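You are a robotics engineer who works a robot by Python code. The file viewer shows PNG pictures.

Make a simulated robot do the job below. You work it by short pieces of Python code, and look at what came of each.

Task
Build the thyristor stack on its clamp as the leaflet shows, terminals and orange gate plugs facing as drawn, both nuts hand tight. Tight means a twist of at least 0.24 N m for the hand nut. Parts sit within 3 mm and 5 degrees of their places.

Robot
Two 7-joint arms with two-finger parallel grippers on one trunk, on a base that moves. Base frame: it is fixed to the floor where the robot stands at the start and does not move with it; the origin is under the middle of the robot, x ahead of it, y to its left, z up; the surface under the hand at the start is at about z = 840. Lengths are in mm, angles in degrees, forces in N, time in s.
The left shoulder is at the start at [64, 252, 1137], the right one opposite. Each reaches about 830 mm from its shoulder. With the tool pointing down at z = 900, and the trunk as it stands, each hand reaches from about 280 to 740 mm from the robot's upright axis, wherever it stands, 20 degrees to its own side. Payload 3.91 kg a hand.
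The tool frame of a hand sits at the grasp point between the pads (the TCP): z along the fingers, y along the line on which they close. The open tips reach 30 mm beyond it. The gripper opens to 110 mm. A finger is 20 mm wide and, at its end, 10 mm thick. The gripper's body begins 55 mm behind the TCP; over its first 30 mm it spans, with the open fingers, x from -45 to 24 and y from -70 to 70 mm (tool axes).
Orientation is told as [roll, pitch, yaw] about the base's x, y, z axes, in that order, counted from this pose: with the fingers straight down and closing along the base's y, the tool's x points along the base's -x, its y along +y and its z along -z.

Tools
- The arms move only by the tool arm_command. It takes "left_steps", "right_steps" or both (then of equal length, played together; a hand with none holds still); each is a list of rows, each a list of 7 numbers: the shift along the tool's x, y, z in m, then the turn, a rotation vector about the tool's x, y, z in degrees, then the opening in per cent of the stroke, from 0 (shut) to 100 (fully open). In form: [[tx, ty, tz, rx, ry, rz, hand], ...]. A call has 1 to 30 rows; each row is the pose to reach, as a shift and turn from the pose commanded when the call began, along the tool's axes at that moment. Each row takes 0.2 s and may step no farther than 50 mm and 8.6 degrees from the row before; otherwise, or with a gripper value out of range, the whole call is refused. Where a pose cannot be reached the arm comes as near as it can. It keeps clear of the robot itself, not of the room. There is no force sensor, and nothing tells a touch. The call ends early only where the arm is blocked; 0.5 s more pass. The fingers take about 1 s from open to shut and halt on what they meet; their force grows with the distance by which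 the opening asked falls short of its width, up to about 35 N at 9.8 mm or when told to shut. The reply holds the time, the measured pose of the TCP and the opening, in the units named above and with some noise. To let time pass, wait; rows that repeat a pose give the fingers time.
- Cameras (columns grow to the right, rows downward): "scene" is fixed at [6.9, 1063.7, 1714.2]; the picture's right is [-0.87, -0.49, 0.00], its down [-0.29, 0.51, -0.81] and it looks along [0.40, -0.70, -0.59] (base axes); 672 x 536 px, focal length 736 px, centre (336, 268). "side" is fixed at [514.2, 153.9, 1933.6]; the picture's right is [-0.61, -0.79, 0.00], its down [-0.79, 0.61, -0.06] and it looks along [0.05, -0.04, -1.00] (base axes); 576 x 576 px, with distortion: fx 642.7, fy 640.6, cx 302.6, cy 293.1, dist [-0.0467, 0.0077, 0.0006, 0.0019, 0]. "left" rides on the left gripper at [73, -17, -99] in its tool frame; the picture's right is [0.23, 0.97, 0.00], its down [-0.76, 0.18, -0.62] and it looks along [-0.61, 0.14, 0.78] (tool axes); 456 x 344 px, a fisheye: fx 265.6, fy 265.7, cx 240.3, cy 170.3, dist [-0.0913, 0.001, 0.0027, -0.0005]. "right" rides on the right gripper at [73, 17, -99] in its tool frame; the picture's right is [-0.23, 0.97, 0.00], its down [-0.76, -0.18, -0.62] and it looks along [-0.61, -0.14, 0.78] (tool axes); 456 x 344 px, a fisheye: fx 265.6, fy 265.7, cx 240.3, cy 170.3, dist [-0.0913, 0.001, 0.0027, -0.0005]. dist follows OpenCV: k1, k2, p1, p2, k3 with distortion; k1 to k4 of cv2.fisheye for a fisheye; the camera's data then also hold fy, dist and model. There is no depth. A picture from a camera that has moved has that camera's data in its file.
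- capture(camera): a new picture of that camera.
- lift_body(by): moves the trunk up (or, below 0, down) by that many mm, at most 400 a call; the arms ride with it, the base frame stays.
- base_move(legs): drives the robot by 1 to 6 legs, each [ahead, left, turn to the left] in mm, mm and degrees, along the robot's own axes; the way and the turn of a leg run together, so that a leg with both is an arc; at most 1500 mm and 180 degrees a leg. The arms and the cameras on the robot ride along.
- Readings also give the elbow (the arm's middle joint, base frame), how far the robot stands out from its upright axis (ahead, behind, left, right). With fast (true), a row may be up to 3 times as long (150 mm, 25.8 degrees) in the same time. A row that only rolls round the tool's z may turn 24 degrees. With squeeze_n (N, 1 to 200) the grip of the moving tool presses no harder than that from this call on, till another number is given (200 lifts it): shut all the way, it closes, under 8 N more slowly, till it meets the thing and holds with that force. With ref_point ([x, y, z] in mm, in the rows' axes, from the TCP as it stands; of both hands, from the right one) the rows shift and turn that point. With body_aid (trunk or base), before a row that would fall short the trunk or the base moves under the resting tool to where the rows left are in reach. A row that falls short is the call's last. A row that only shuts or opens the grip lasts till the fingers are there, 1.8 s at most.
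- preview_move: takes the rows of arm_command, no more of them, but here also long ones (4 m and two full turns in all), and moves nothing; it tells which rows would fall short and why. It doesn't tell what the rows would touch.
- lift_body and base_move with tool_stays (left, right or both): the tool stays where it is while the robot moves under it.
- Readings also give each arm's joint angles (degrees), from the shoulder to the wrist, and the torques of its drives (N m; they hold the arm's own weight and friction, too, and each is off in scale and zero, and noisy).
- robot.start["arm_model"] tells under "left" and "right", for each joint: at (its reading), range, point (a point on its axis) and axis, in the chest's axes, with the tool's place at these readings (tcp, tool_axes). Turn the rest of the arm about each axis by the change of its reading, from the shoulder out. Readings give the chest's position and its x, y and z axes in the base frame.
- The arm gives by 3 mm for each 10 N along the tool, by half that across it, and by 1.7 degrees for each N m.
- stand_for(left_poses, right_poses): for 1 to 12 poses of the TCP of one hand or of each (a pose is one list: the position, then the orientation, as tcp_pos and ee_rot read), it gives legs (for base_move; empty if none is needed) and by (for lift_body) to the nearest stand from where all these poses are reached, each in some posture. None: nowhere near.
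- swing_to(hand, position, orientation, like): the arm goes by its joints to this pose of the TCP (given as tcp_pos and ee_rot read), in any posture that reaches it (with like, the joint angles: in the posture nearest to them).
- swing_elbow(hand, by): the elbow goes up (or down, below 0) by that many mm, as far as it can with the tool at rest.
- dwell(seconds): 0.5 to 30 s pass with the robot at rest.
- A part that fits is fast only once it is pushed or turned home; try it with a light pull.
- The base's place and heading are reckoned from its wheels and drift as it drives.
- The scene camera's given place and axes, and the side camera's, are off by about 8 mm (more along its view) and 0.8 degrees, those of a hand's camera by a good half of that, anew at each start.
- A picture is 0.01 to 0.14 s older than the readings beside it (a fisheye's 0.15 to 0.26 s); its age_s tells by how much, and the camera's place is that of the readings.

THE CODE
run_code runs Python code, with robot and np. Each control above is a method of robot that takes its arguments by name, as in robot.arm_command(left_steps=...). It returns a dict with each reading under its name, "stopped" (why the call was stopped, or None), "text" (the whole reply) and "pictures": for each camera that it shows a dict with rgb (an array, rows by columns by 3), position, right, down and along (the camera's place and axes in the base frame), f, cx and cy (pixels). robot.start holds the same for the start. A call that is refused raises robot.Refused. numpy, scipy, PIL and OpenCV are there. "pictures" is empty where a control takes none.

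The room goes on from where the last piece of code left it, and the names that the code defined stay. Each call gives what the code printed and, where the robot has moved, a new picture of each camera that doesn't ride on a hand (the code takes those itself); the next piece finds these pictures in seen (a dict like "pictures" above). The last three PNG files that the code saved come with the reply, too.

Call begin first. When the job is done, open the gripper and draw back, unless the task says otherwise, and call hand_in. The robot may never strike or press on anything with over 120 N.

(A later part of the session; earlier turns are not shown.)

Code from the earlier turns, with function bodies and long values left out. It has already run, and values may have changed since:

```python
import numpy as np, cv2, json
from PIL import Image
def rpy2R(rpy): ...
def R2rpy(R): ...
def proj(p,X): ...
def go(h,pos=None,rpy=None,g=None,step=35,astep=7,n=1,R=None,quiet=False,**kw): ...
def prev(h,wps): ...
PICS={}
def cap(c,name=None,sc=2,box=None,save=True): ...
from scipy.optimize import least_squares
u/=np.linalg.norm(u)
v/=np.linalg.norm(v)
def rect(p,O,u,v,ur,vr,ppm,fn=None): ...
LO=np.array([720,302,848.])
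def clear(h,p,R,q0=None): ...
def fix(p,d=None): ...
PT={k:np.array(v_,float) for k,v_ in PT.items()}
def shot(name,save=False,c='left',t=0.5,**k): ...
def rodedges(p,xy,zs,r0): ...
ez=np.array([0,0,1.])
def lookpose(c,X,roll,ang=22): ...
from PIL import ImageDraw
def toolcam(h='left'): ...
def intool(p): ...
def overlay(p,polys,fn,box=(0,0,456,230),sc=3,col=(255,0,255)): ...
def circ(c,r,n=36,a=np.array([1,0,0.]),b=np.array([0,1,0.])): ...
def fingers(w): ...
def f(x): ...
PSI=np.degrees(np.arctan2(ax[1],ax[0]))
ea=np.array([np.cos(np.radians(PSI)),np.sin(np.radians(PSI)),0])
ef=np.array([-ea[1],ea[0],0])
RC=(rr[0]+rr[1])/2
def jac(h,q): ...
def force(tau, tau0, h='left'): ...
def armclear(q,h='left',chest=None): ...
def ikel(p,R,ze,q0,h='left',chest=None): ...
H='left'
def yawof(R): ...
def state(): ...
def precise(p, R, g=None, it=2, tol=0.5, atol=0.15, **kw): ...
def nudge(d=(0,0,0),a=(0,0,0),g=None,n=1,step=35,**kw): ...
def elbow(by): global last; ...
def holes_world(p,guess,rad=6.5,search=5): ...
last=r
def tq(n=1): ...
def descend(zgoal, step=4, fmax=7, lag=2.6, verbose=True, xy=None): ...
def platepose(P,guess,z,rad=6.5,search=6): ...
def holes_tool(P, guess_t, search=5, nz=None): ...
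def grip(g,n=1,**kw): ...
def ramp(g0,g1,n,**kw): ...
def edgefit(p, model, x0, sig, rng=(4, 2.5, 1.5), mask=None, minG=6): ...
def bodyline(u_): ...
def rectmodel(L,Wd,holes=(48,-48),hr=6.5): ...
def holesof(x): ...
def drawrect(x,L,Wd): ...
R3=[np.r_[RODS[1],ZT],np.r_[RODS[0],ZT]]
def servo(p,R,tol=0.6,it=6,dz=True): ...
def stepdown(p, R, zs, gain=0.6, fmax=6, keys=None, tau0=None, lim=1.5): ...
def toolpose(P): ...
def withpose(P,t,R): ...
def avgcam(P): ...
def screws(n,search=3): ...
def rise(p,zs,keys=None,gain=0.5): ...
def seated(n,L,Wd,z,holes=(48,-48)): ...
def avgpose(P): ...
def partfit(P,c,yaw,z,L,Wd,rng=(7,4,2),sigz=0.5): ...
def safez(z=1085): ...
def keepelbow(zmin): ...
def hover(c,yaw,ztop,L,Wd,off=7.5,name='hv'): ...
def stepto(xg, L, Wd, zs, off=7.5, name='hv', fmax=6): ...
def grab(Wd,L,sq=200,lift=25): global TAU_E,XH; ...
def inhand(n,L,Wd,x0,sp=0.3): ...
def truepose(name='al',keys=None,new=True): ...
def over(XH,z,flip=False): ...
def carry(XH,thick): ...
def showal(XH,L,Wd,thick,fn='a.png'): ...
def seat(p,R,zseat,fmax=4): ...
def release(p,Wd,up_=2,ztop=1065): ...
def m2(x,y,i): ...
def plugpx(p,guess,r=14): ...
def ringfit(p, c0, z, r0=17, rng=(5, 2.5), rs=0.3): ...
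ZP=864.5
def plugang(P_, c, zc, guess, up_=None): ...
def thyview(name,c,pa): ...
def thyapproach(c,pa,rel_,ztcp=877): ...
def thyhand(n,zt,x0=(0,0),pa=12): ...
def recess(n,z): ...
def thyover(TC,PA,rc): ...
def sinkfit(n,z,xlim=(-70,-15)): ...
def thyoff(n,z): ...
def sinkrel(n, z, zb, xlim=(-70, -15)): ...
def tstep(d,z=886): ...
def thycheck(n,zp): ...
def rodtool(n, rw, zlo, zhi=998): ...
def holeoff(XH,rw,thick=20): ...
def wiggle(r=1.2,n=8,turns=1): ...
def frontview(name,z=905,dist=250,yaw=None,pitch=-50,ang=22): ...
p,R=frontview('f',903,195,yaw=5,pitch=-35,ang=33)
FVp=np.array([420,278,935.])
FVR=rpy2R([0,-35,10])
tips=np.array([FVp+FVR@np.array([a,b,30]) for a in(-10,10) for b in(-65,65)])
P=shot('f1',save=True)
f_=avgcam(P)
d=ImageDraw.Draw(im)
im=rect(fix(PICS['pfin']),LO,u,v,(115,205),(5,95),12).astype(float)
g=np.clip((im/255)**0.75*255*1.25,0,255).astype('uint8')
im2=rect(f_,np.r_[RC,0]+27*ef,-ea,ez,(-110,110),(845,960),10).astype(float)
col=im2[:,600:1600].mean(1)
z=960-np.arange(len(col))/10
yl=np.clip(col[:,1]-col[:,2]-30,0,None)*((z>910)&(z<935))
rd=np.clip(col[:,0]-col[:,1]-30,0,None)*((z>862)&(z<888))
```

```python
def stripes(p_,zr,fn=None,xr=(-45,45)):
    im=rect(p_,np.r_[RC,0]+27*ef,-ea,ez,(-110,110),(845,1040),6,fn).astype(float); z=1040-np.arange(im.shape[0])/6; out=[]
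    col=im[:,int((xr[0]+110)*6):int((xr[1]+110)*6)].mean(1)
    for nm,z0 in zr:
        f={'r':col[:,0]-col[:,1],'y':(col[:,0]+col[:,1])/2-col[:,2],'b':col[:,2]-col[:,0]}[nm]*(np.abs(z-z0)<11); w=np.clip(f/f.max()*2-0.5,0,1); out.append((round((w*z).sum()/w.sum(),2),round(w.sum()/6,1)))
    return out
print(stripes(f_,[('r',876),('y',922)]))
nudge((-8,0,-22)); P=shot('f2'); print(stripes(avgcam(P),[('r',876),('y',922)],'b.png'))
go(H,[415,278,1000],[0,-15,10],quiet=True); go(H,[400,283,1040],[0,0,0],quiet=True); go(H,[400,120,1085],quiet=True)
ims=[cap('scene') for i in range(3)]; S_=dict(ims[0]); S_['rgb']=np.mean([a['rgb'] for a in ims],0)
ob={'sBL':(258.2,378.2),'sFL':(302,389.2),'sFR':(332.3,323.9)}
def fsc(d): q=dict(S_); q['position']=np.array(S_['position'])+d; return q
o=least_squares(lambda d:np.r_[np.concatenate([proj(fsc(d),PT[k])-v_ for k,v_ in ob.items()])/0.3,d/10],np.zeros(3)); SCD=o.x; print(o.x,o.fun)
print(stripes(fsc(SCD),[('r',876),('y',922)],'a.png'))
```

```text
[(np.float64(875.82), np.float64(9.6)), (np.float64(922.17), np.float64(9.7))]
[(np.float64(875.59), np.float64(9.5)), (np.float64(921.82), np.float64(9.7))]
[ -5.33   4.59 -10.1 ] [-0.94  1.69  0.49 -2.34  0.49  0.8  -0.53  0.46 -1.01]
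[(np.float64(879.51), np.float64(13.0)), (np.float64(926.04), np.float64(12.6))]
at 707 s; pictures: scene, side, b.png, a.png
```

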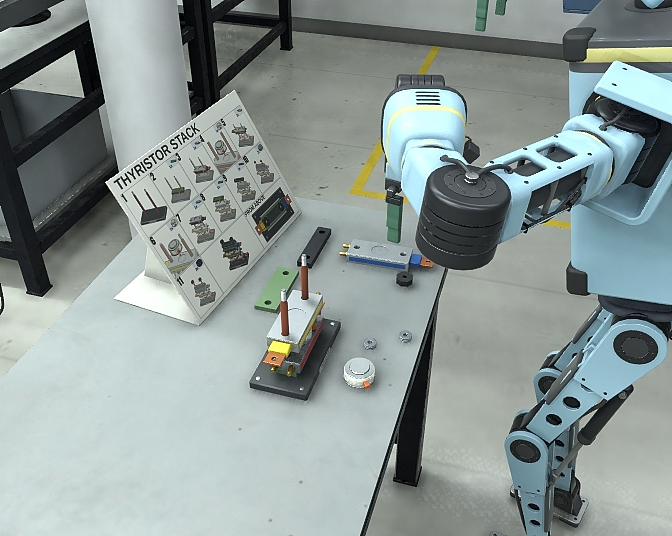

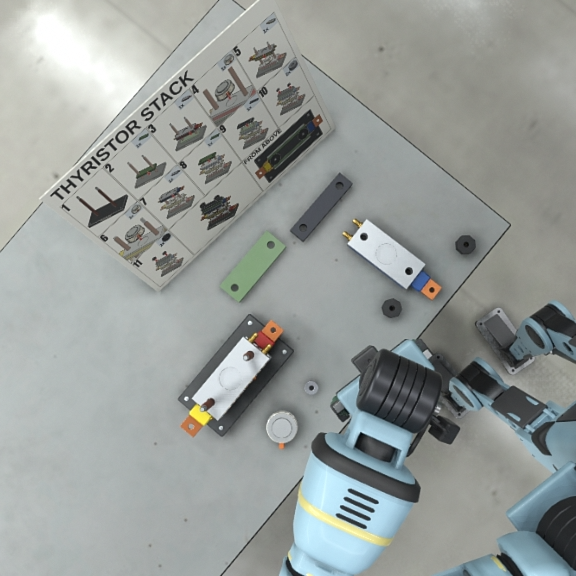

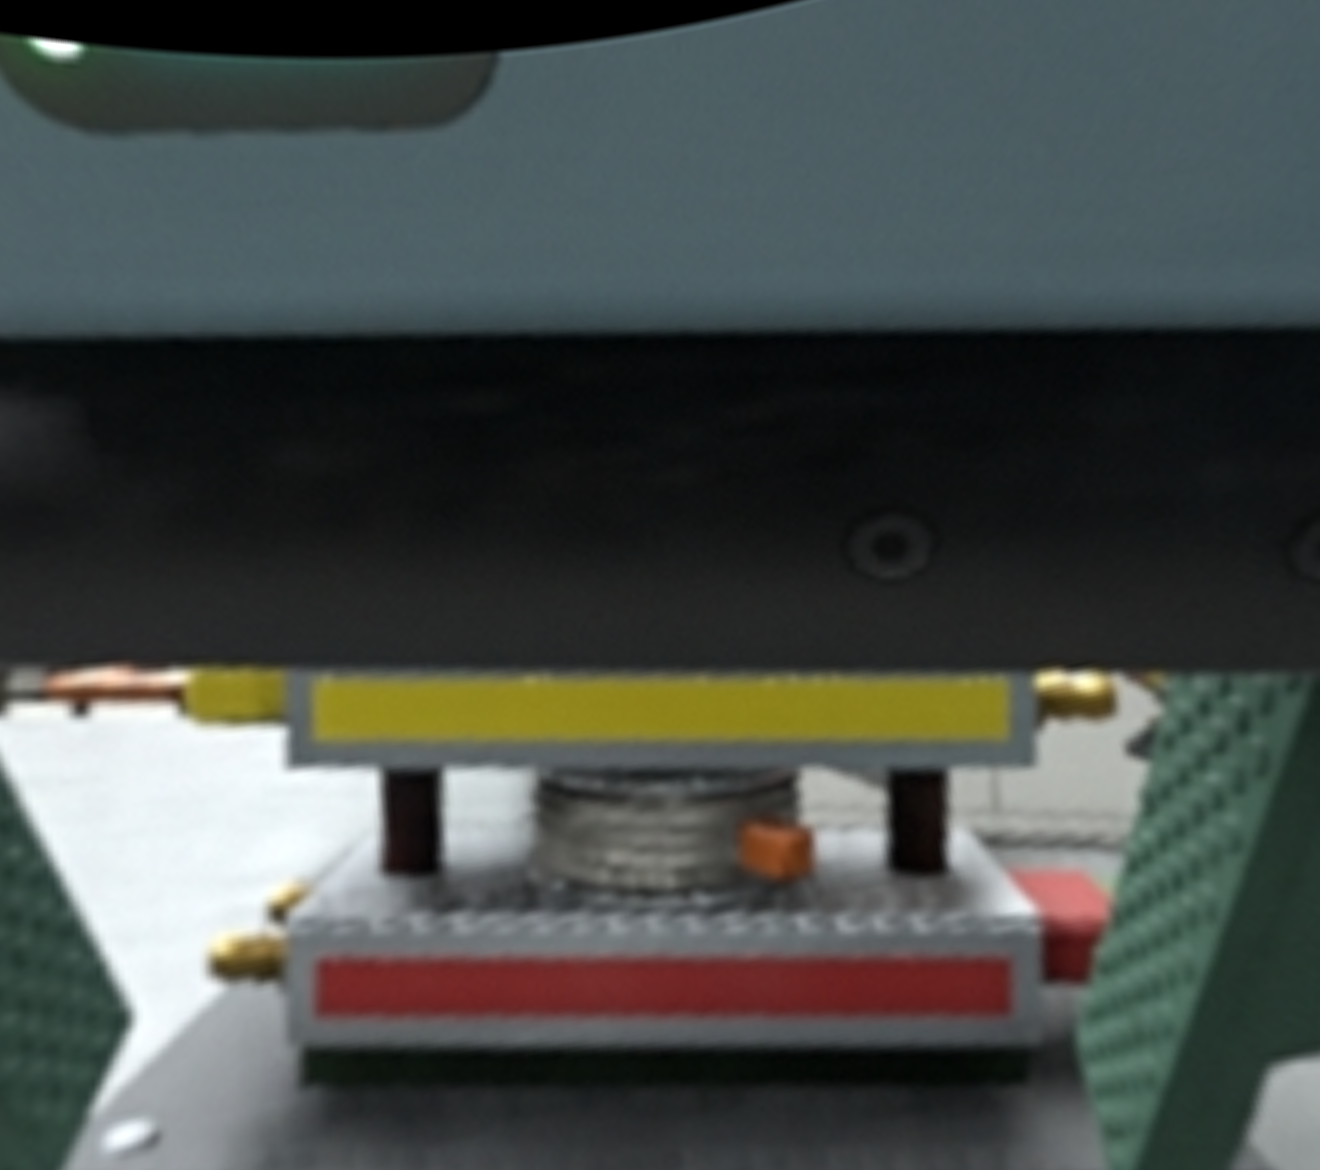

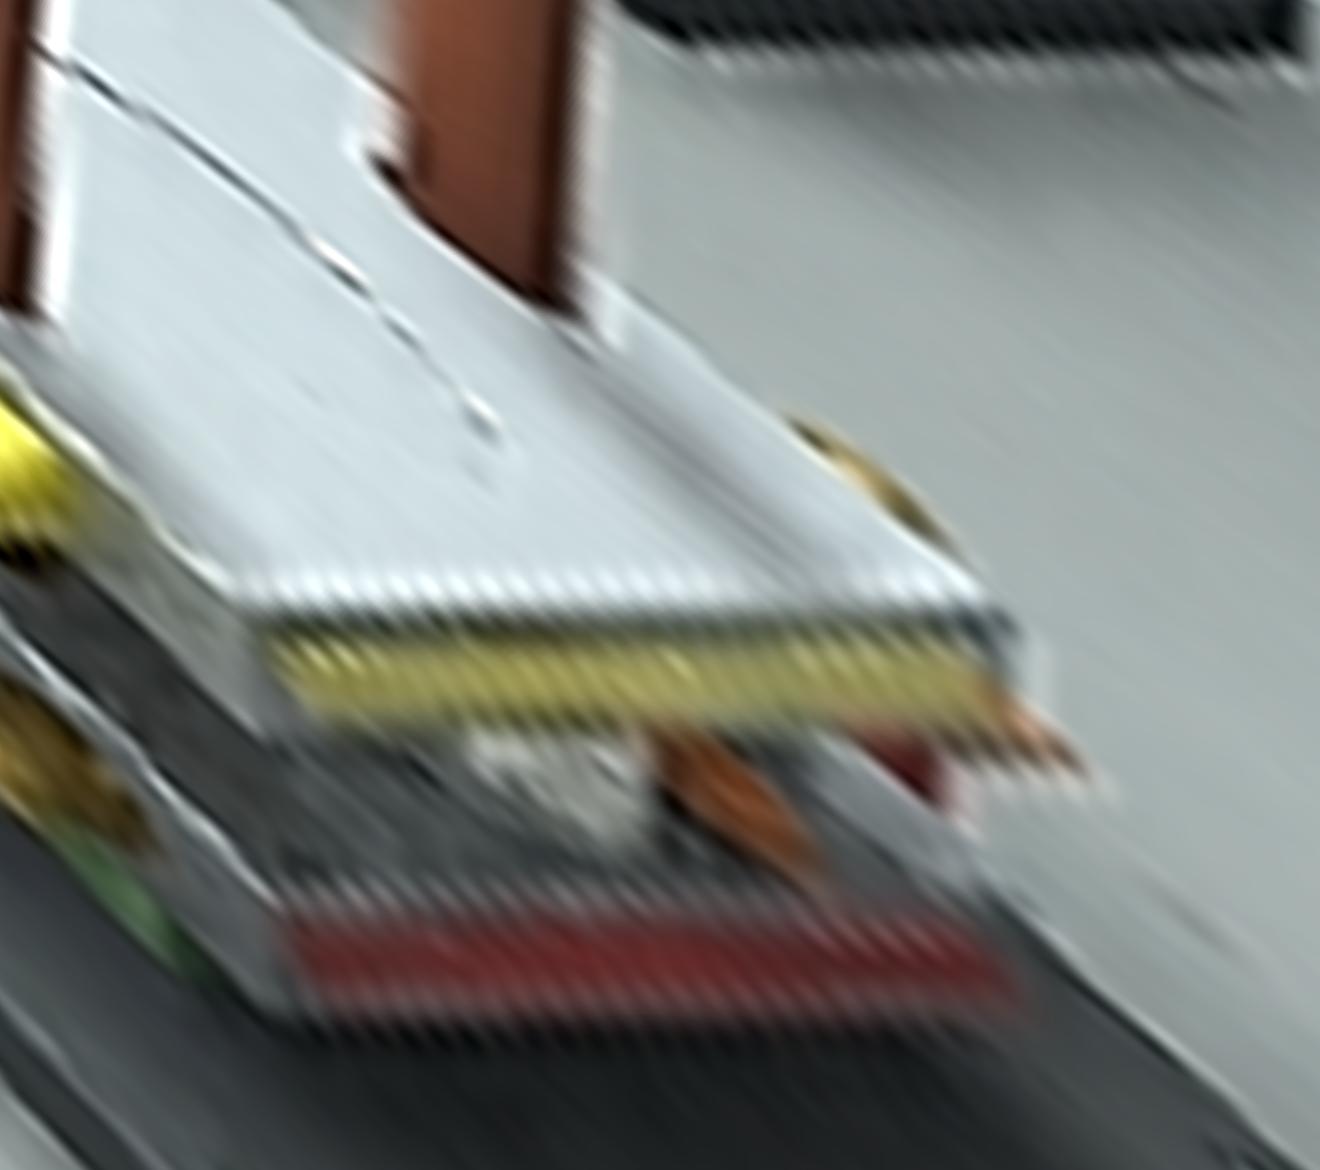

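```python
go(H,[400,283,1060],[0,0,-2.4],quiet=True); print(last['left_joint angles'])
x,a=thyapproach([400.7,283.0],142.6,35,ztcp=878); state(); print(last['left_joint angles'])
```

```text
[106.7, 97.8, -94.0, 123.9, -89.8, 91.2, -156.5]
  z 949.1 centre [400.12 283.55  16.52] 51 0.08 in tool [ 1.36  3.03 84.55] plug [141.7  30.3 146.7]
  z 912.9 centre [400.06 282.18  16.46] 51 0.15 in tool [ 0.38  1.76 48.44] plug [141.6  29.9 220.3]
  z 906.3 centre [400.54 283.44  16.55] 48 0.1 in tool [ 0.36  1.42 41.77] plug [141.5  30.3 247.5]
  z 898.8 centre [399.87 282.64  16.48] 53 0.1 in tool [ 0.34  0.24 34.31] plug [141.8  30.3 269. ]
  z 894.2 centre [399.65 282.99  16.5 ] 51 0.11 in tool [ 0.4   0.19 29.71] plug [141.9  30.3 286.4]
  z 887.7 centre [400.53 282.9   16.45] 40 0.1 in tool [-0.17 -0.21 23.16] plug [141.8  30.2 323. ]
  z 881.7 centre [400.02 282.58  16.46] 47 0.18 in tool [-0.29 -0.09 17.2 ] plug [141.8  30.3 350.7]
  z 878.2 centre [399.77 282.89  16.31] 43 0.15 in tool [ 0.65  0.73 13.66] plug [141.3  30.1 363.1]
clr 80 elbow [156.8, 389.5, 1227.9] chest z 1248.4
[86.8, 89.0, -108.3, 114.4, -105.1, 60.4, -153.1]
at 723 s; pictures: scene, side, a.png
```

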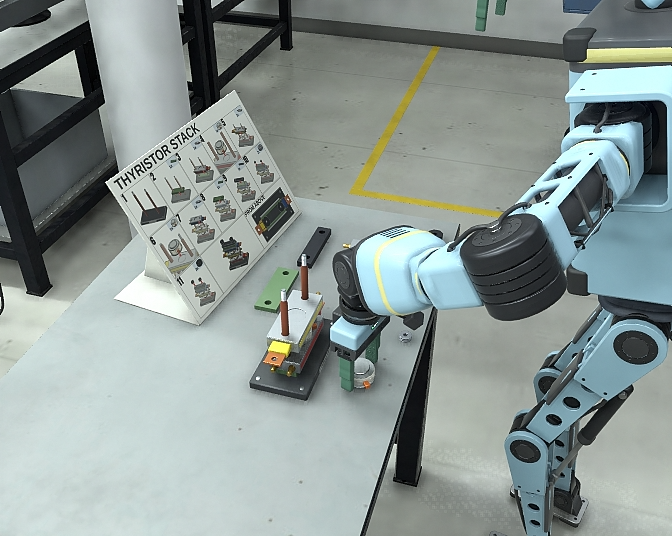

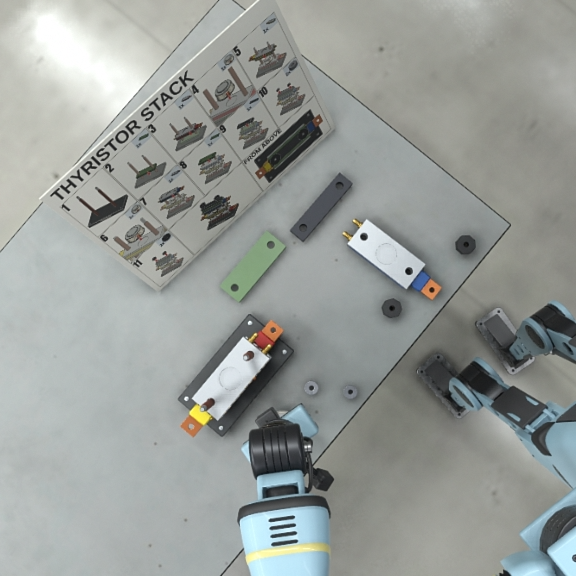

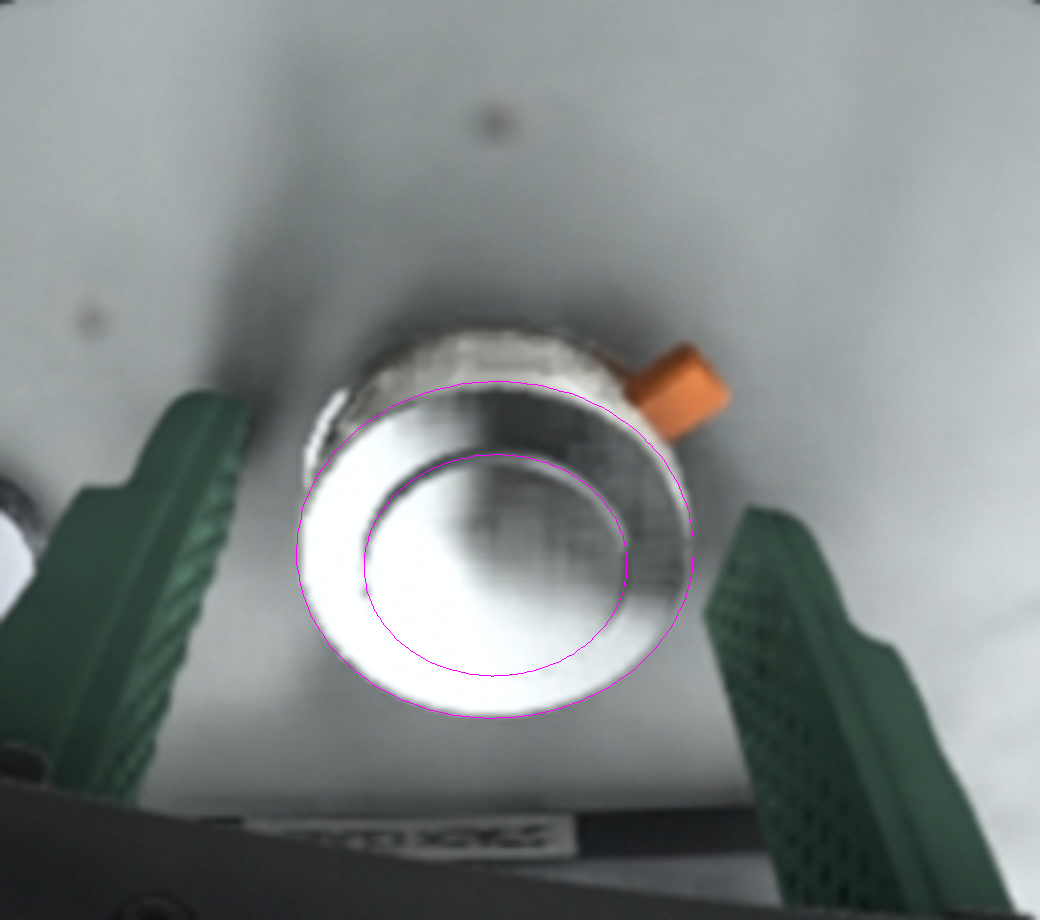

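```python
zt=avgpose(PICS['hv'])[0][2]-ZP; ZB=zt+24.5
grab(50,50,sq=25); thyhand('held0',zt,pa=36); TC,PA=thyhand('held',zt,pa=36)
safez(1085); p,R=thyover(TC,PA,RC+[0.2,-0.3]); go(H,[p[0],p[1],1085],R=R,step=25,astep=5)
shot('held2'); TC2,PA2=thyhand('held2',zt,pa=36)
nudge((0,0,-15)); shot('held3'); TC3,PA3=thyhand('held3',zt,pa=36)
TC=np.mean([TC,TC2,TC3],0); PA=np.mean([PA,PA2,PA3]); p,R=thyover(TC,PA,RC+[0.2,-0.3]); print(TC,PA,ZB,[(r-p)@R for r in R3])
hit=stepdown(p,R,[1055,1040,1025,1010,998,990,984,980,977,974.5],gain=0.35,keys=['sBR','sFR']); state()
print(sinkrel('al',933.5,ZB)); x=sinkfit('al',933.5)[0]; overlay(avgcam(PICS['al']),drawrect(x,126,54),'a.png',(60,0,420,260),2.8)
```

```text
width 50.9 [400.7 282.6 878. ] [-0.1, 0.0, -2.4]
width 50.8 [400.7 282.6 878. ] [-0.1, 0.0, -2.4]
held0 [ 0.74  0.42 16.67] 51 0.27 plug [ 35.78  29.85 360.34] w 50.8
held [ 0.7   0.1  16.38] 45 0.12 plug [ 36.24  30.07 354.27] w 50.8
left t 735.4 pos [ 518.2  288.8 1084.6] rot [0.1, 0.0, 89.0] w 50.8 err [ 0.14 -2.59 -0.4 ] aerr [0.   0.1  0.19] q [100.5, 77.9, -84.4, 99.6, -89.3, 95.1, -69.4]
held2 [ 0.7   0.17 16.53] 54 0.12 plug [ 35.78  29.88 369.17] w 50.8
held3 [ 0.62  0.12 16.57] 56 0.15 plug [ 35.72  29.93 375.88] w 50.8
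[ 0.67  0.13 13.66] 35.91390649602061 38.1622461952345 [array([   46.73,   -11.48, -1010.34]), array([  -45.97,    12.15, -1010.34])]
  z 1053.4 off [ 1.03 -2.37] 0 lag -2.0 rot [0.1, 0.0, 88.4] F [-3.4  0.8  0.8] [-0.19 -0.55 -0.01]
  z 1041.6 off [ 1.04 -0.89] 0 lag -0.4 rot [0.1, 0.0, 88.4] F [-1.8 -0.2  0.3] [ 0.04 -0.32 -0.01]
  z 1025.7 off [-0.52 -0.13] 0 lag -0.3 rot [0.1, 0.0, 88.4] F [-0.4 -0.1  0.1] [ 0.02 -0.05 -0.01]
  z 1010.1 off [0.16 0.54] 0 lag -0.2 rot [0.1, 0.0, 88.4] F [ 0.7 -0.6 -0.3] [ 0.12  0.15 -0.  ]
  z 998.2 off [-0.64  0.03] 0 lag 0.1 rot [0.1, 0.0, 88.4] F [ 1.5 -0.6 -0.1] [ 0.07  0.29 -0.02]
  z 989.0 off [-0.09 -0.66] 0 lag -0.9 rot [0.1, 0.0, 88.4] F [ 2.1 -0.4 -0.4] [ 0.08  0.39 -0.03]
  z 983.7 off [ 0.7  -0.83] 0 lag -1.2 rot [0.1, 0.0, 88.4] F [ 1.8 -0.6  0.3] [ 0.08  0.35 -0.01]
  z 980.6 off [-0.26 -0.6 ] 0 lag -0.6 rot [0.1, 0.0, 88.4] F [ 1.4 -0.6  0.3] [0.12 0.28 0.01]
  z 977.3 off [ 0.53 -1.32] 0 lag -0.3 rot [0.1, 0.0, 88.4] F [ 3.  -0.5  0.1] [0.09 0.57 0.  ]
  z 973.7 off [-0.23  0.16] 0 lag -1.1 rot [0.1, 0.0, 88.4] F [ 3.6 -0.9 -0.7] [ 0.16  0.67 -0.01]
clr 100 elbow [227.9, 372.3, 1226.4] chest z 1247.1
(array([-0.19,  0.01]), np.float64(3.151758116095152), np.float64(2.049290151075752), {'n': 34, 'of': 34, 'mad': 0.09})
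at 755 s; pictures: scene, side, a.png
```

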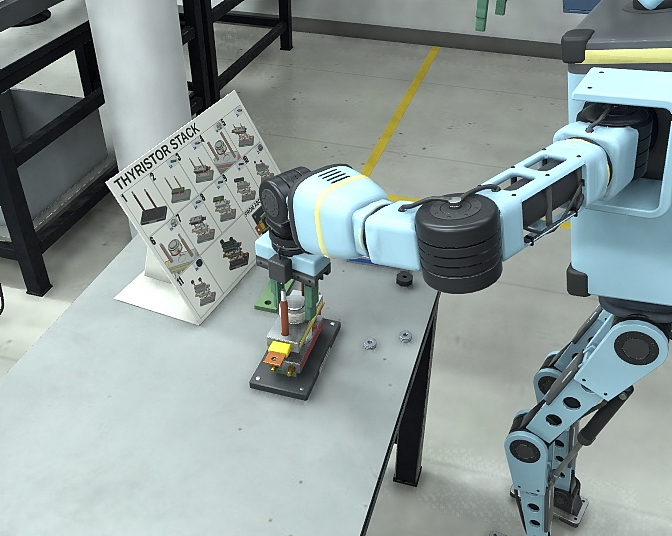

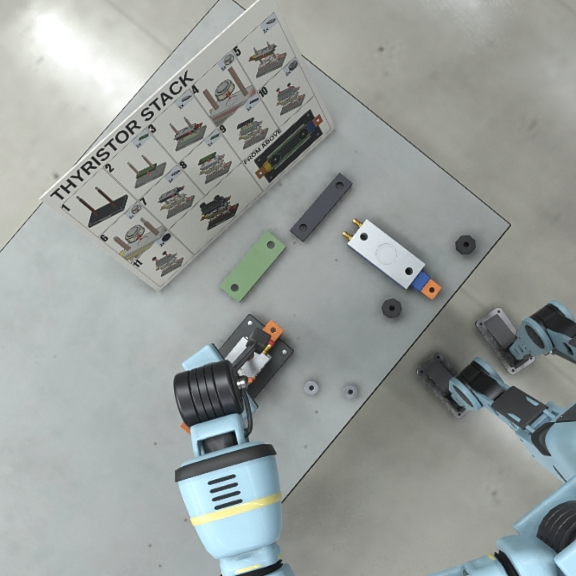

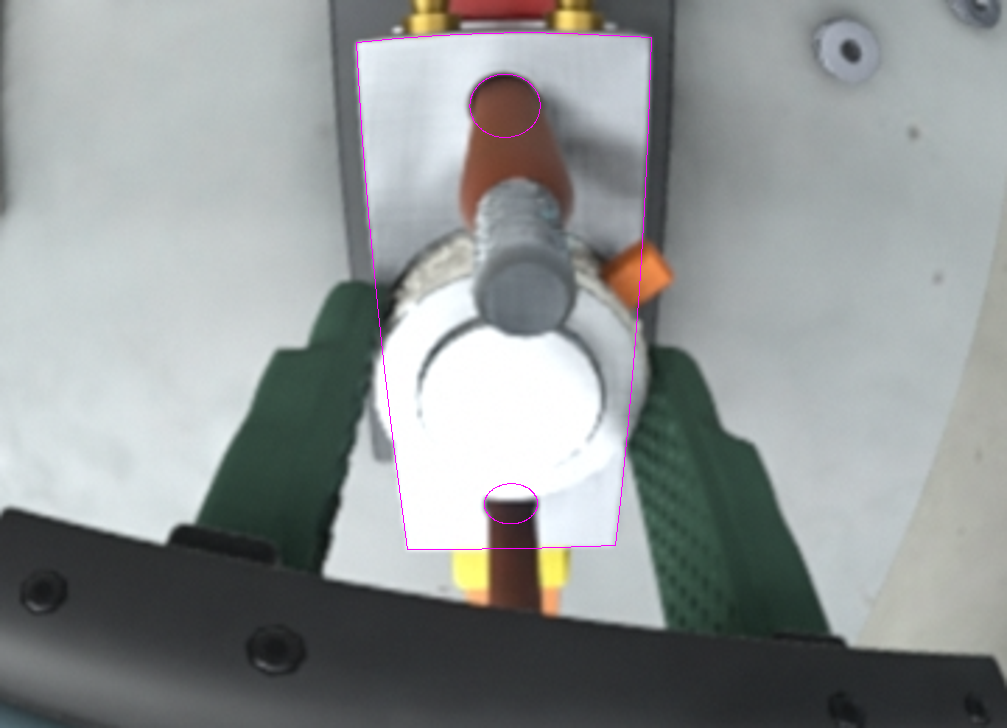

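```python
tau0=tq(3); o=sinkrel('al',933.5,ZB)
for i in range(8):
    o,F=tstep(np.r_[np.clip(-0.4*o[0],-0.6,0.6),-1.0],z=933.5)
    if F[2]>3.5: break
```

```text
off [-0.13  0.01] h vis 3.17 h read 2.0 {'n': 34, 'of': 34, 'mad': 0.09} cmd [516.95 294.56 973.78] F [-0.1 -0.  -0.2] [ 0.02 -0.01 -0.01] [0.1, 0.0, 88.4]
off [-0.1   0.11] h vis 2.19 h read 1.37 {'n': 34, 'of': 34, 'mad': 0.1} cmd [517.   294.56 972.78] F [-0.9 -0.4 -0.1] [ 0.07 -0.2   0.02] [0.1, 0.0, 88.4]
off [-0.32 -0.17] h vis 1.0 h read 0.33 {'n': 34, 'of': 34, 'mad': 0.1} cmd [517.04 294.52 971.78] F [-0.2 -0.3  0.5] [-0.01 -0.05  0.01] [0.1, 0.0, 88.4]
off [-0.09 -0.35] h vis -0.11 h read -0.81 {'n': 34, 'of': 34, 'mad': 0.08} cmd [517.17 294.59 970.78] F [ 1.5 -0.2  2.1] [-0.03  0.3  -0.03] [0.0, 0.0, 88.4]
off [-0.12 -0.36] h vis -0.03 h read -0.84 {'n': 34, 'of': 34, 'mad': 0.06} cmd [517.21 294.72 969.78] F [0.4 0.2 4.4] [-0.    0.09 -0.  ] [0.0, 0.0, 88.4]
at 764 s; pictures: scene, side
```

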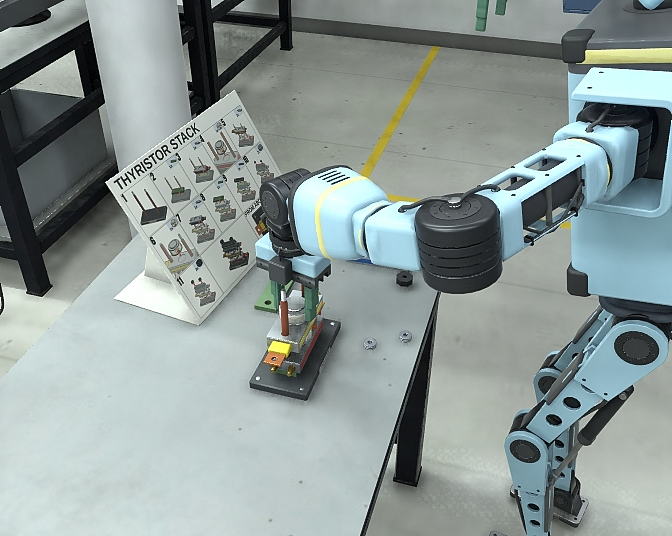

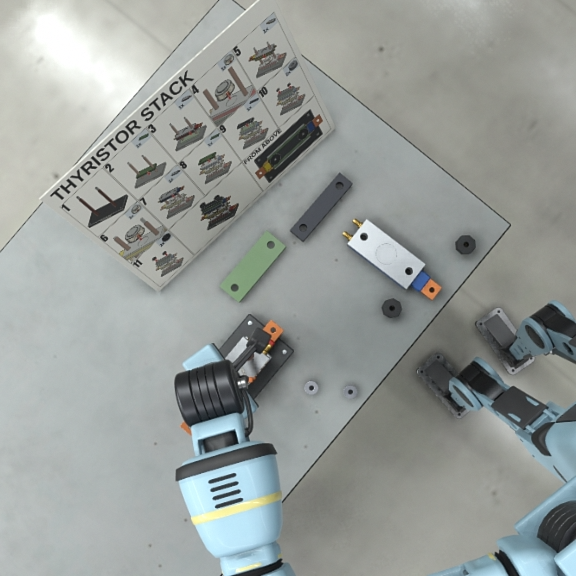

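```python
for d in [(0,2.5,0),(0,-2.5,0),(0,-2.5,0),(0,2.5,0),(2.5,0,0),(-2.5,0,0),(-2.5,0,0),(2.5,0,0)]:
    o,F=tstep(np.array(d,float),z=933.5)
print(thyhand('al',TC[2],pa=36))
```

```text
off [-0.04 -0.21] h vis -0.32 h read -0.81 {'n': 34, 'of': 34, 'mad': 0.09} cmd [517.21 297.22 969.78] F [ 0.6 -3.1  4.5] [-0.17  0.17 -0.  ] [0.0, 0.2, 88.4]
off [-0.02 -0.41] h vis -0.1 h read -1.49 {'n': 34, 'of': 34, 'mad': 0.09} cmd [517.21 294.72 969.78] F [-0.6  0.6  4.6] [ 0.06  0.03 -0.01] [0.1, -0.1, 88.5]
off [-0.27 -1.97] h vis -0.07 h read -0.91 {'n': 33, 'of': 34, 'mad': 0.1} cmd [517.21 292.22 969.78] F [0.7 1.3 5. ] [ 0.11 -0.03  0.02] [-0.1, -0.1, 88.5]
off [-0.32 -0.67] h vis -0.19 h read -0.69 {'n': 34, 'of': 34, 'mad': 0.07} cmd [517.21 294.72 969.78] F [ 1.3 -2.4  4.7] [ 0.05  0.17 -0.  ] [0.0, 0.1, 88.4]
off [ 0.89 -0.16] h vis 0.11 h read -1.52 {'n': 33, 'of': 34, 'mad': 0.1} cmd [519.71 294.72 969.78] F [-2.2 -1.   5.4] [ 0.08  0.02 -0.01] [0.2, 0.0, 88.4]
off [-0.43 -0.92] h vis 0.06 h read -0.97 {'n': 34, 'of': 34, 'mad': 0.11} cmd [517.21 294.72 969.78] F [2.  0.2 4.4] [0.15 0.03 0.03] [-0.1, 0.0, 88.4]
off [-0.9 -1.1] h vis -0.26 h read -0.24 {'n': 34, 'of': 34, 'mad': 0.08} cmd [514.71 294.72 969.78] F [3.2 0.2 4.6] [ 0.07 -0.09  0.03] [-0.3, 0.0, 88.4]
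off [-0.64 -1.05] h vis -0.14 h read -0.29 {'n': 34, 'of': 34, 'mad': 0.07} cmd [517.21 294.72 969.78] F [ 0.2 -0.7  5.2] [-0.08  0.34 -0.03] [0.1, 0.1, 88.3]
al [ 0.4   0.22 16.54] 41 0.12 plug [ 35.89  30.11 379.73] w 50.7
(array([ 0.4 ,  0.22, 13.66]), np.float64(35.88848689475446))
at 777 s; pictures: scene, side
```

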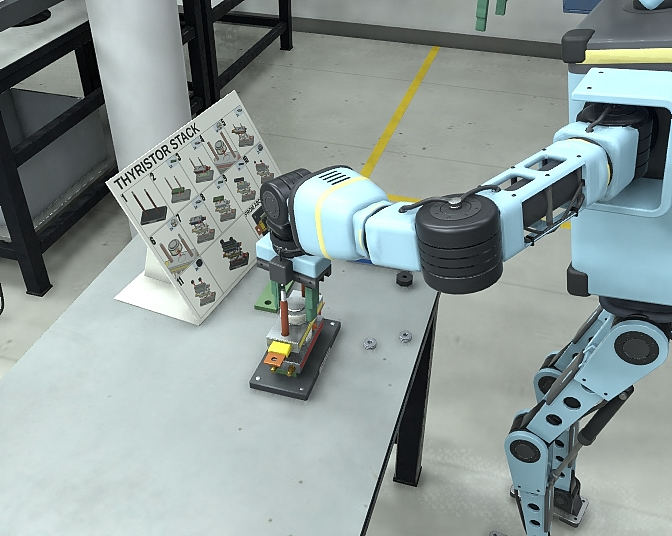

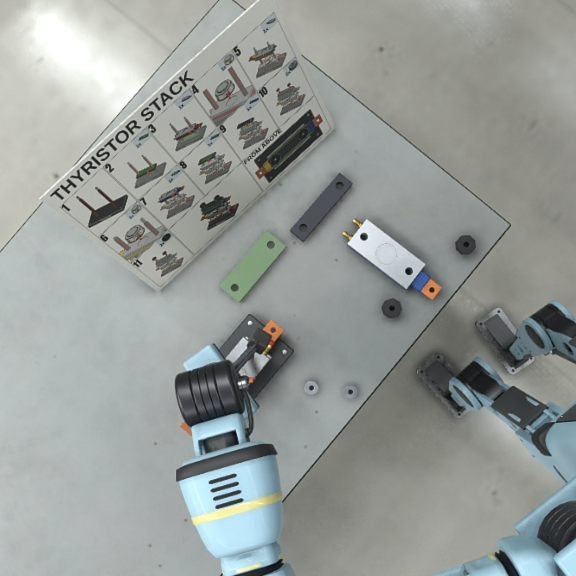

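```python
for d in [(0,3,0),(0,1.5,0),(0,1.5,0),(0,-6,0),(0,-3,0),(0,-2,0),(0,5,0)]:
    o,F=tstep(np.array(d,float),z=933.5); print('    in hand',thyhand('al',TC[2],pa=36)[0])
```

```text
off [-0.5  -0.33] h vis -0.01 h read -1.17 {'n': 34, 'of': 34, 'mad': 0.09} cmd [517.21 297.72 969.78] F [ 0.8 -3.5  4.4] [-0.13  0.05 -0.03] [0.0, 0.2, 88.3]
al [ 0.35  0.21 16.55] 42 0.12 plug [ 35.93  30.19 381.2 ] w 50.6
    in hand [ 0.35  0.21 13.66]
off [-0.44 -0.24] h vis 0.03 h read -1.17 {'n': 34, 'of': 34, 'mad': 0.1} cmd [517.21 299.22 969.78] F [ 0.7 -6.2  4.7] [-0.15  0.21  0.01] [0.0, 0.4, 88.3]
al [ 0.46  0.21 16.52] 42 0.11 plug [ 35.99  30.08 381.08] w 50.6
    in hand [ 0.46  0.21 13.66]
off [-0.22 -0.07] h vis -0.19 h read -0.93 {'n': 33, 'of': 34, 'mad': 0.09} cmd [517.21 300.72 969.78] F [-0.6 -8.9  4.6] [-0.13  0.09  0.05] [0.1, 0.7, 88.3]
al [ 0.55  0.2  16.5 ] 42 0.11 plug [ 36.11  30.02 381.21] w 50.6
    in hand [ 0.55  0.2  13.66]
off [-0.33 -0.36] h vis -0.08 h read -1.58 {'n': 34, 'of': 34, 'mad': 0.09} cmd [517.21 294.72 969.78] F [ 1.6 -0.8  4.6] [0.18 0.17 0.02] [0.0, 0.0, 88.5]
al [ 0.47  0.19 16.5 ] 36 0.1 plug [ 35.99  30.12 382.49] w 50.6
    in hand [ 0.47  0.19 13.66]
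off [-0.31 -2.07] h vis 0.16 h read -1.31 {'n': 33, 'of': 34, 'mad': 0.09} cmd [517.21 291.72 969.78] F [0.6 2.3 5.6] [ 0.17  0.22 -0.  ] [0.1, -0.2, 88.5]
al [ 0.45  0.17 16.49] 41 0.11 plug [ 35.95  30.12 373.91] w 50.4
    in hand [ 0.45  0.17 13.66]
off [-0.29 -2.16] h vis 0.27 h read -1.03 {'n': 33, 'of': 34, 'mad': 0.08} cmd [517.21 289.72 969.78] F [-0.5  4.1  3.7] [0.2  0.01 0.04] [0.0, -0.3, 88.7]
al [ 0.29  0.18 16.53] 48 0.09 plug [ 35.82  30.31 375.89] w 50.4
    in hand [ 0.29  0.18 13.66]
off [ 0.24 -0.22] h vis -0.05 h read -0.83 {'n': 34, 'of': 34, 'mad': 0.09} cmd [517.21 294.72 969.78] F [ 0.7 -1.6  1.9] [ 0.19 -0.02 -0.  ] [0.1, -0.1, 88.4]
al [ 0.25  0.19 16.57] 46 0.09 plug [ 35.86  30.34 380.51] w 50.6
    in hand [ 0.25  0.19 13.66]
at 789 s; pictures: scene, side
```

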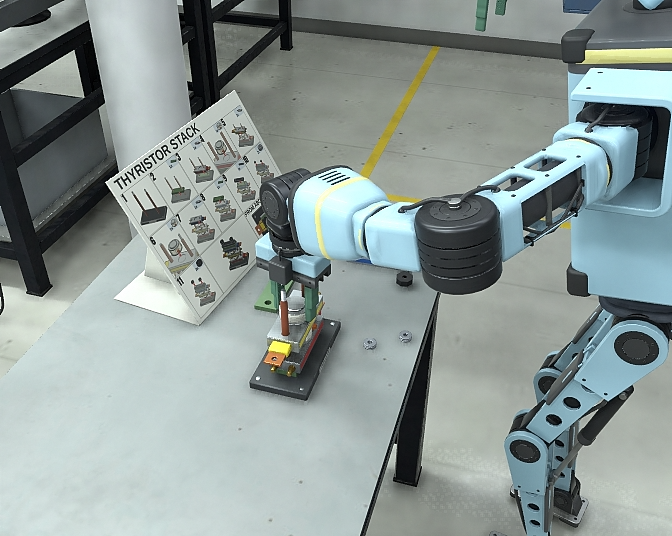

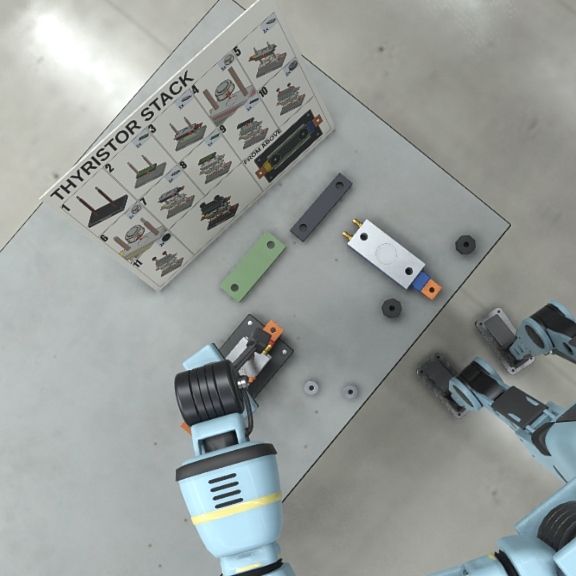

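```python
o,F=tstep(np.array([-0.3,-1.4,0.3]),z=933.5)
ramp(44,58,5); nudge((0,0,3)); rise(p,[982,1000,1030,1065],keys=['sBR'])
go(H,[505,275,1075],[0,0,45],g=100,quiet=True); shot('k1'); f1=thycheck('k1',956.5)
go(H,[530,290,1075],[0,0,PSI-90],quiet=True); shot('k2'); f2=thycheck('k2',956.5)
A=[rect(f,np.r_[RC,946],-ea,-ef,(-75,75),(-50,50),5) for f in(f1,f2)]; Image.fromarray(np.vstack(A)).save('a.png')
```

```text
off [-0.09 -0.44] h vis -0.13 h read -1.35 {'n': 34, 'of': 34, 'mad': 0.12} cmd [516.91 293.32 970.08] F [1.9 0.2 4.3] [0.16 0.   0.02] [-0.1, 0.0, 88.4]
width 63.7 [516.2 290.5 970.4] [0.3, 0.2, 88.5]
  z 982.5 off [-0.66 -0.78] 0 F [-0.9  0.   0.7]
  z 999.8 off [1.14 0.04] 0 F [-2.4 -0.2  0.6]
  z 1030.7 off [ 0.61 -0.1 ] 0 F [-3.8  0.7 -0.1]
  z 1063.9 off [0.11 0.47] 0 F [-3.   0.9 -0.5]
k1 3 centre off [0.3 0.1] 16.666217060772425 69 0.09 plug from front 39.7 (np.float64(34.42833702956969), np.float64(157.67749951404488))
k2 2 centre off [0.1  0.59] 16.60422424555389 63 0.11 plug from front 38.4 (np.float64(32.759971848366916), np.float64(137.7510699089418))
at 807 s; pictures: scene, side, a.png
```

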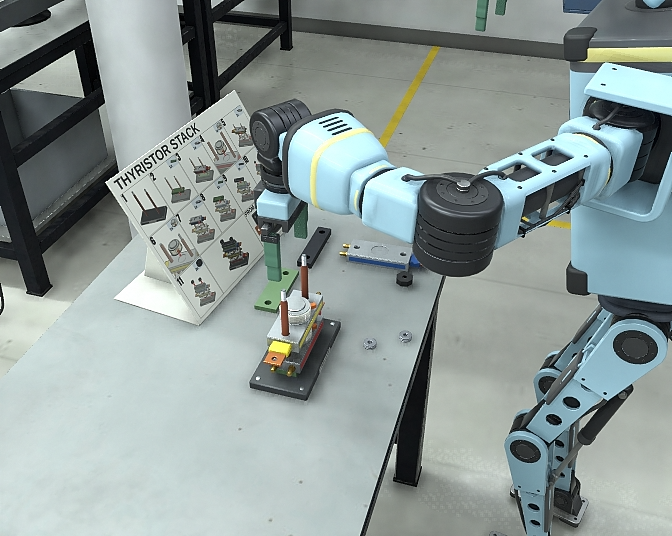

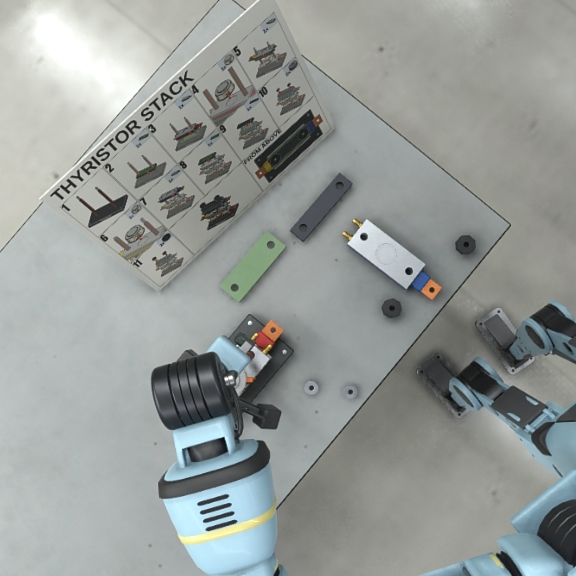

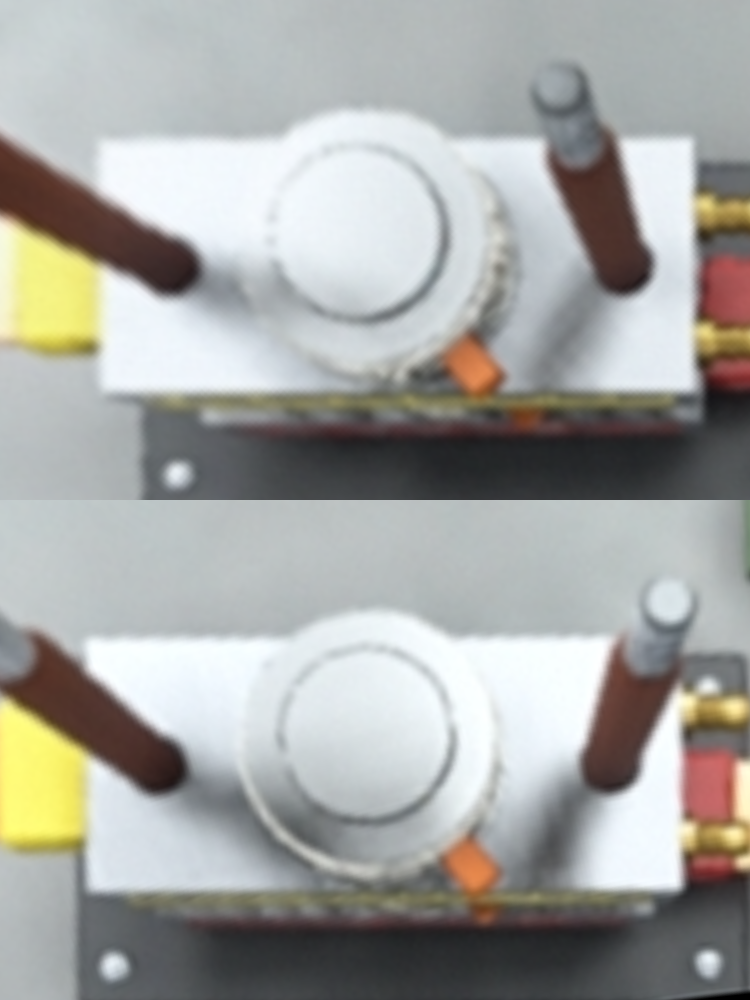

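```python
safez(1085); go(H,[520,0,1085],[0,0,14.6],quiet=True)
xb=hover(np.array([525.9,-36.1]),14.6,860.7,126,54); xb[2]=860.7
x=stepto(xb,126,54,[901,896,891,886,881,877])
if x is not None:
    zt=avgpose(PICS['hv'])[0][2]-860.7; ZG=avgpose(PICS['hv'])[0][2]
    grab(54,126); inhand('held0',126,54,[-7.5,0,zt,0,0,0]); XH=inhand('held',126,54,[-7.5,0,zt,0,0,0]); print(ZG,avgpose(PICS['held0'])[0])
    overlay(intool(PICS['held']),drawrect(XH,126,54),'a.png',(100,0,400,240),3.5)
```

```text
elbow None [-2.5 -0.3 -1.5]
clr 178 elbow [405.7, 238.1, 1228.9] chest z 1248.3
far [525.22 -35.13 860.64  14.85  -0.    -0.  ] {'n': 140, 'of': 140, 'mad': 0.1}
near [525.31 -35.73 860.61  14.96  -0.    -0.  ] {'n': 139, 'of': 140, 'mad': 0.18} in tool [-8.7   2.52 49.5 ]
clr 148 elbow [405.1, 232.1, 1198.2] chest z 1248.4
  z 900.7 part in tool [-7.31  1.15 40.  ] dyaw -0.31 {'n': 140, 'of': 140, 'mad': 0.17} F [-0.3  1.   0.6]
  z 896.7 part in tool [-7.73  0.31 35.64] dyaw -0.29 {'n': 140, 'of': 140, 'mad': 0.2} F [0.  1.  0.3]
  z 891.0 part in tool [-7.71  0.24 29.99] dyaw 0.23 {'n': 126, 'of': 140, 'mad': 0.19} F [ 0.2 -0.3  0.3]
  z 886.3 part in tool [-7.68  0.06 25.17] dyaw 0.21 {'n': 119, 'of': 140, 'mad': 0.23} F [ 0.5 -0.3  0.2]
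  z 879.6 part in tool [-7.88  0.73 19.  ] dyaw 0.22 {'n': 104, 'of': 140, 'mad': 0.28} F [ 1.  -0.6 -0.2]
  z 878.2 part in tool [-7.81  0.72 17.17] dyaw -0.21 {'n': 98, 'of': 140, 'mad': 0.25} F [-0.4  1.   0.8]
width 54.4 [518.3 -37.8 878. ] [0.1, 0.2, 15.3]
width 53.9 [518.3 -37.7 878. ] [0.1, 0.2, 15.3]
held0 [-7.8   0.24 16.91  0.2  -0.26  0.  ] {'n': 97, 'of': 140, 'mad': 0.2} w 53.9
held [-7.88  0.29 17.19  0.27 -0.57  0.  ] {'n': 98, 'of': 140, 'mad': 0.28} w 53.9
878.2217658769725 [518.6  -37.49 878.22]
at 831 s; pictures: scene, side, a.png
```

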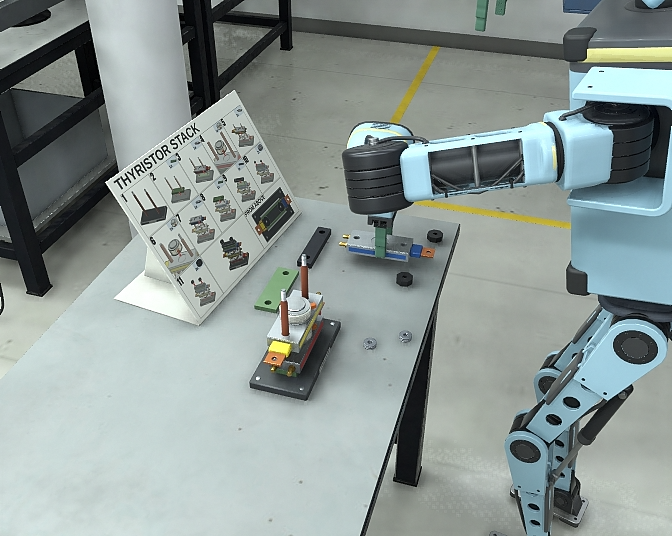

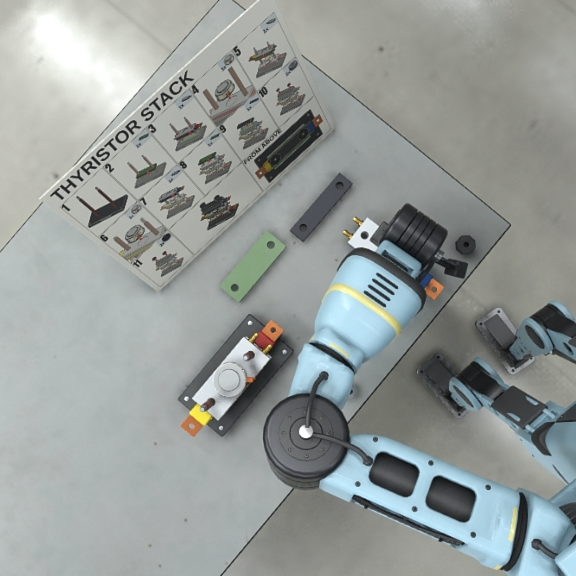

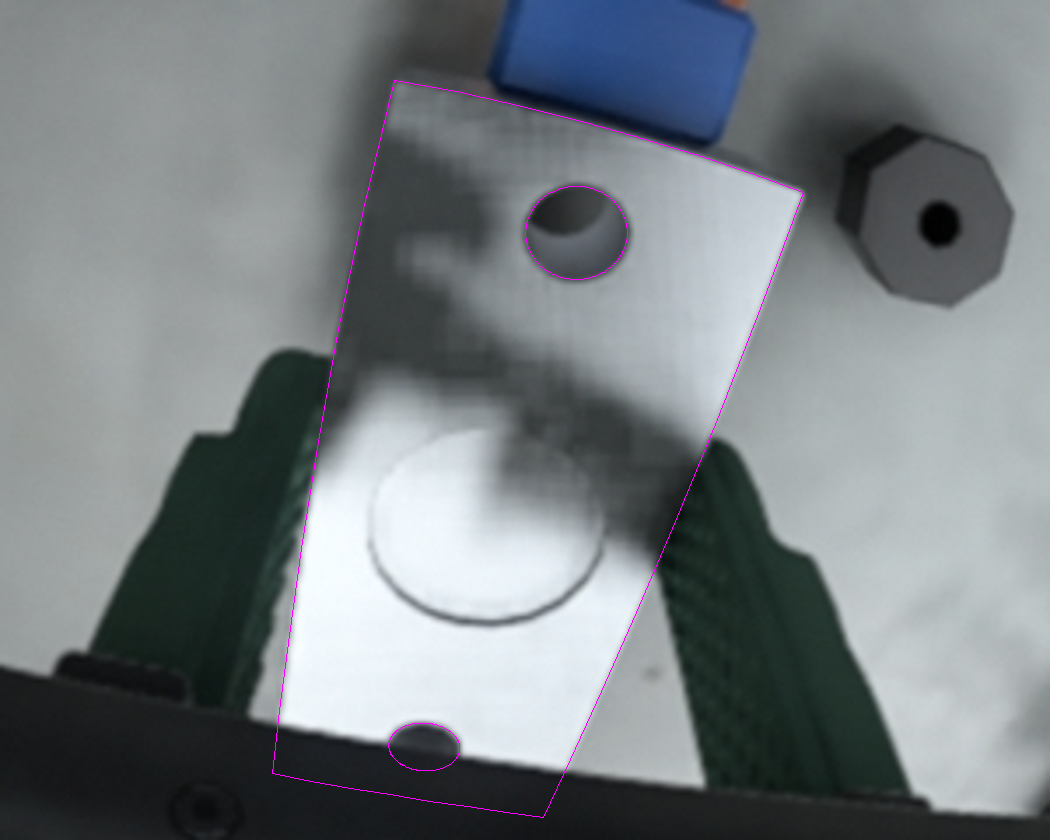

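```python
p,R=carry(XH,21); shot('held'); XH=inhand('held',126,54,XH); p,R=over(XH,1080)
stepdown(p,R,[1075,1071,1068,1065.5],gain=0.4); showal(XH,126,54,21)
```

```text
left t 837.5 pos [ 522.1  283.6 1090.2] rot [0.2, -0.2, 103.3] w 53.9 err [ 2.28  0.22 -1.8 ] aerr [0.15 0.24 0.26] q [111.8, 76.8, -97.1, 99.7, -87.0, 93.3, -54.1]
held [-7.95  0.03 17.4   0.26 -0.88  0.  ] {'n': 96, 'of': 140, 'mad': 0.28} w 53.9
  z 1074.9 off [ 0.62 -2.77] 0 lag -2.4 rot [0.1, 0.0, 103.1] F [-0.7 -0.2 -0. ] [ 0.04 -0.13 -0.02]
  z 1072.0 off [ 1.67 -0.43] 0 lag -1.4 rot [0.1, 0.0, 103.1] F [ 0.  -0.7  0.3] [ 0.16  0.02 -0.  ]
  z 1067.9 off [-0.96 -1.84] 0 lag -1.5 rot [0.1, 0.0, 103.1] F [ 1.2 -0.6  0.1] [ 0.11  0.2  -0.  ]
  z 1066.1 off [-0.88 -0.1 ] 0 lag -0.8 rot [0.1, 0.0, 103.1] F [ 0.9 -0.3  0.4] [ 0.1   0.16 -0.  ]
at 846 s; pictures: scene, side, a.png
```

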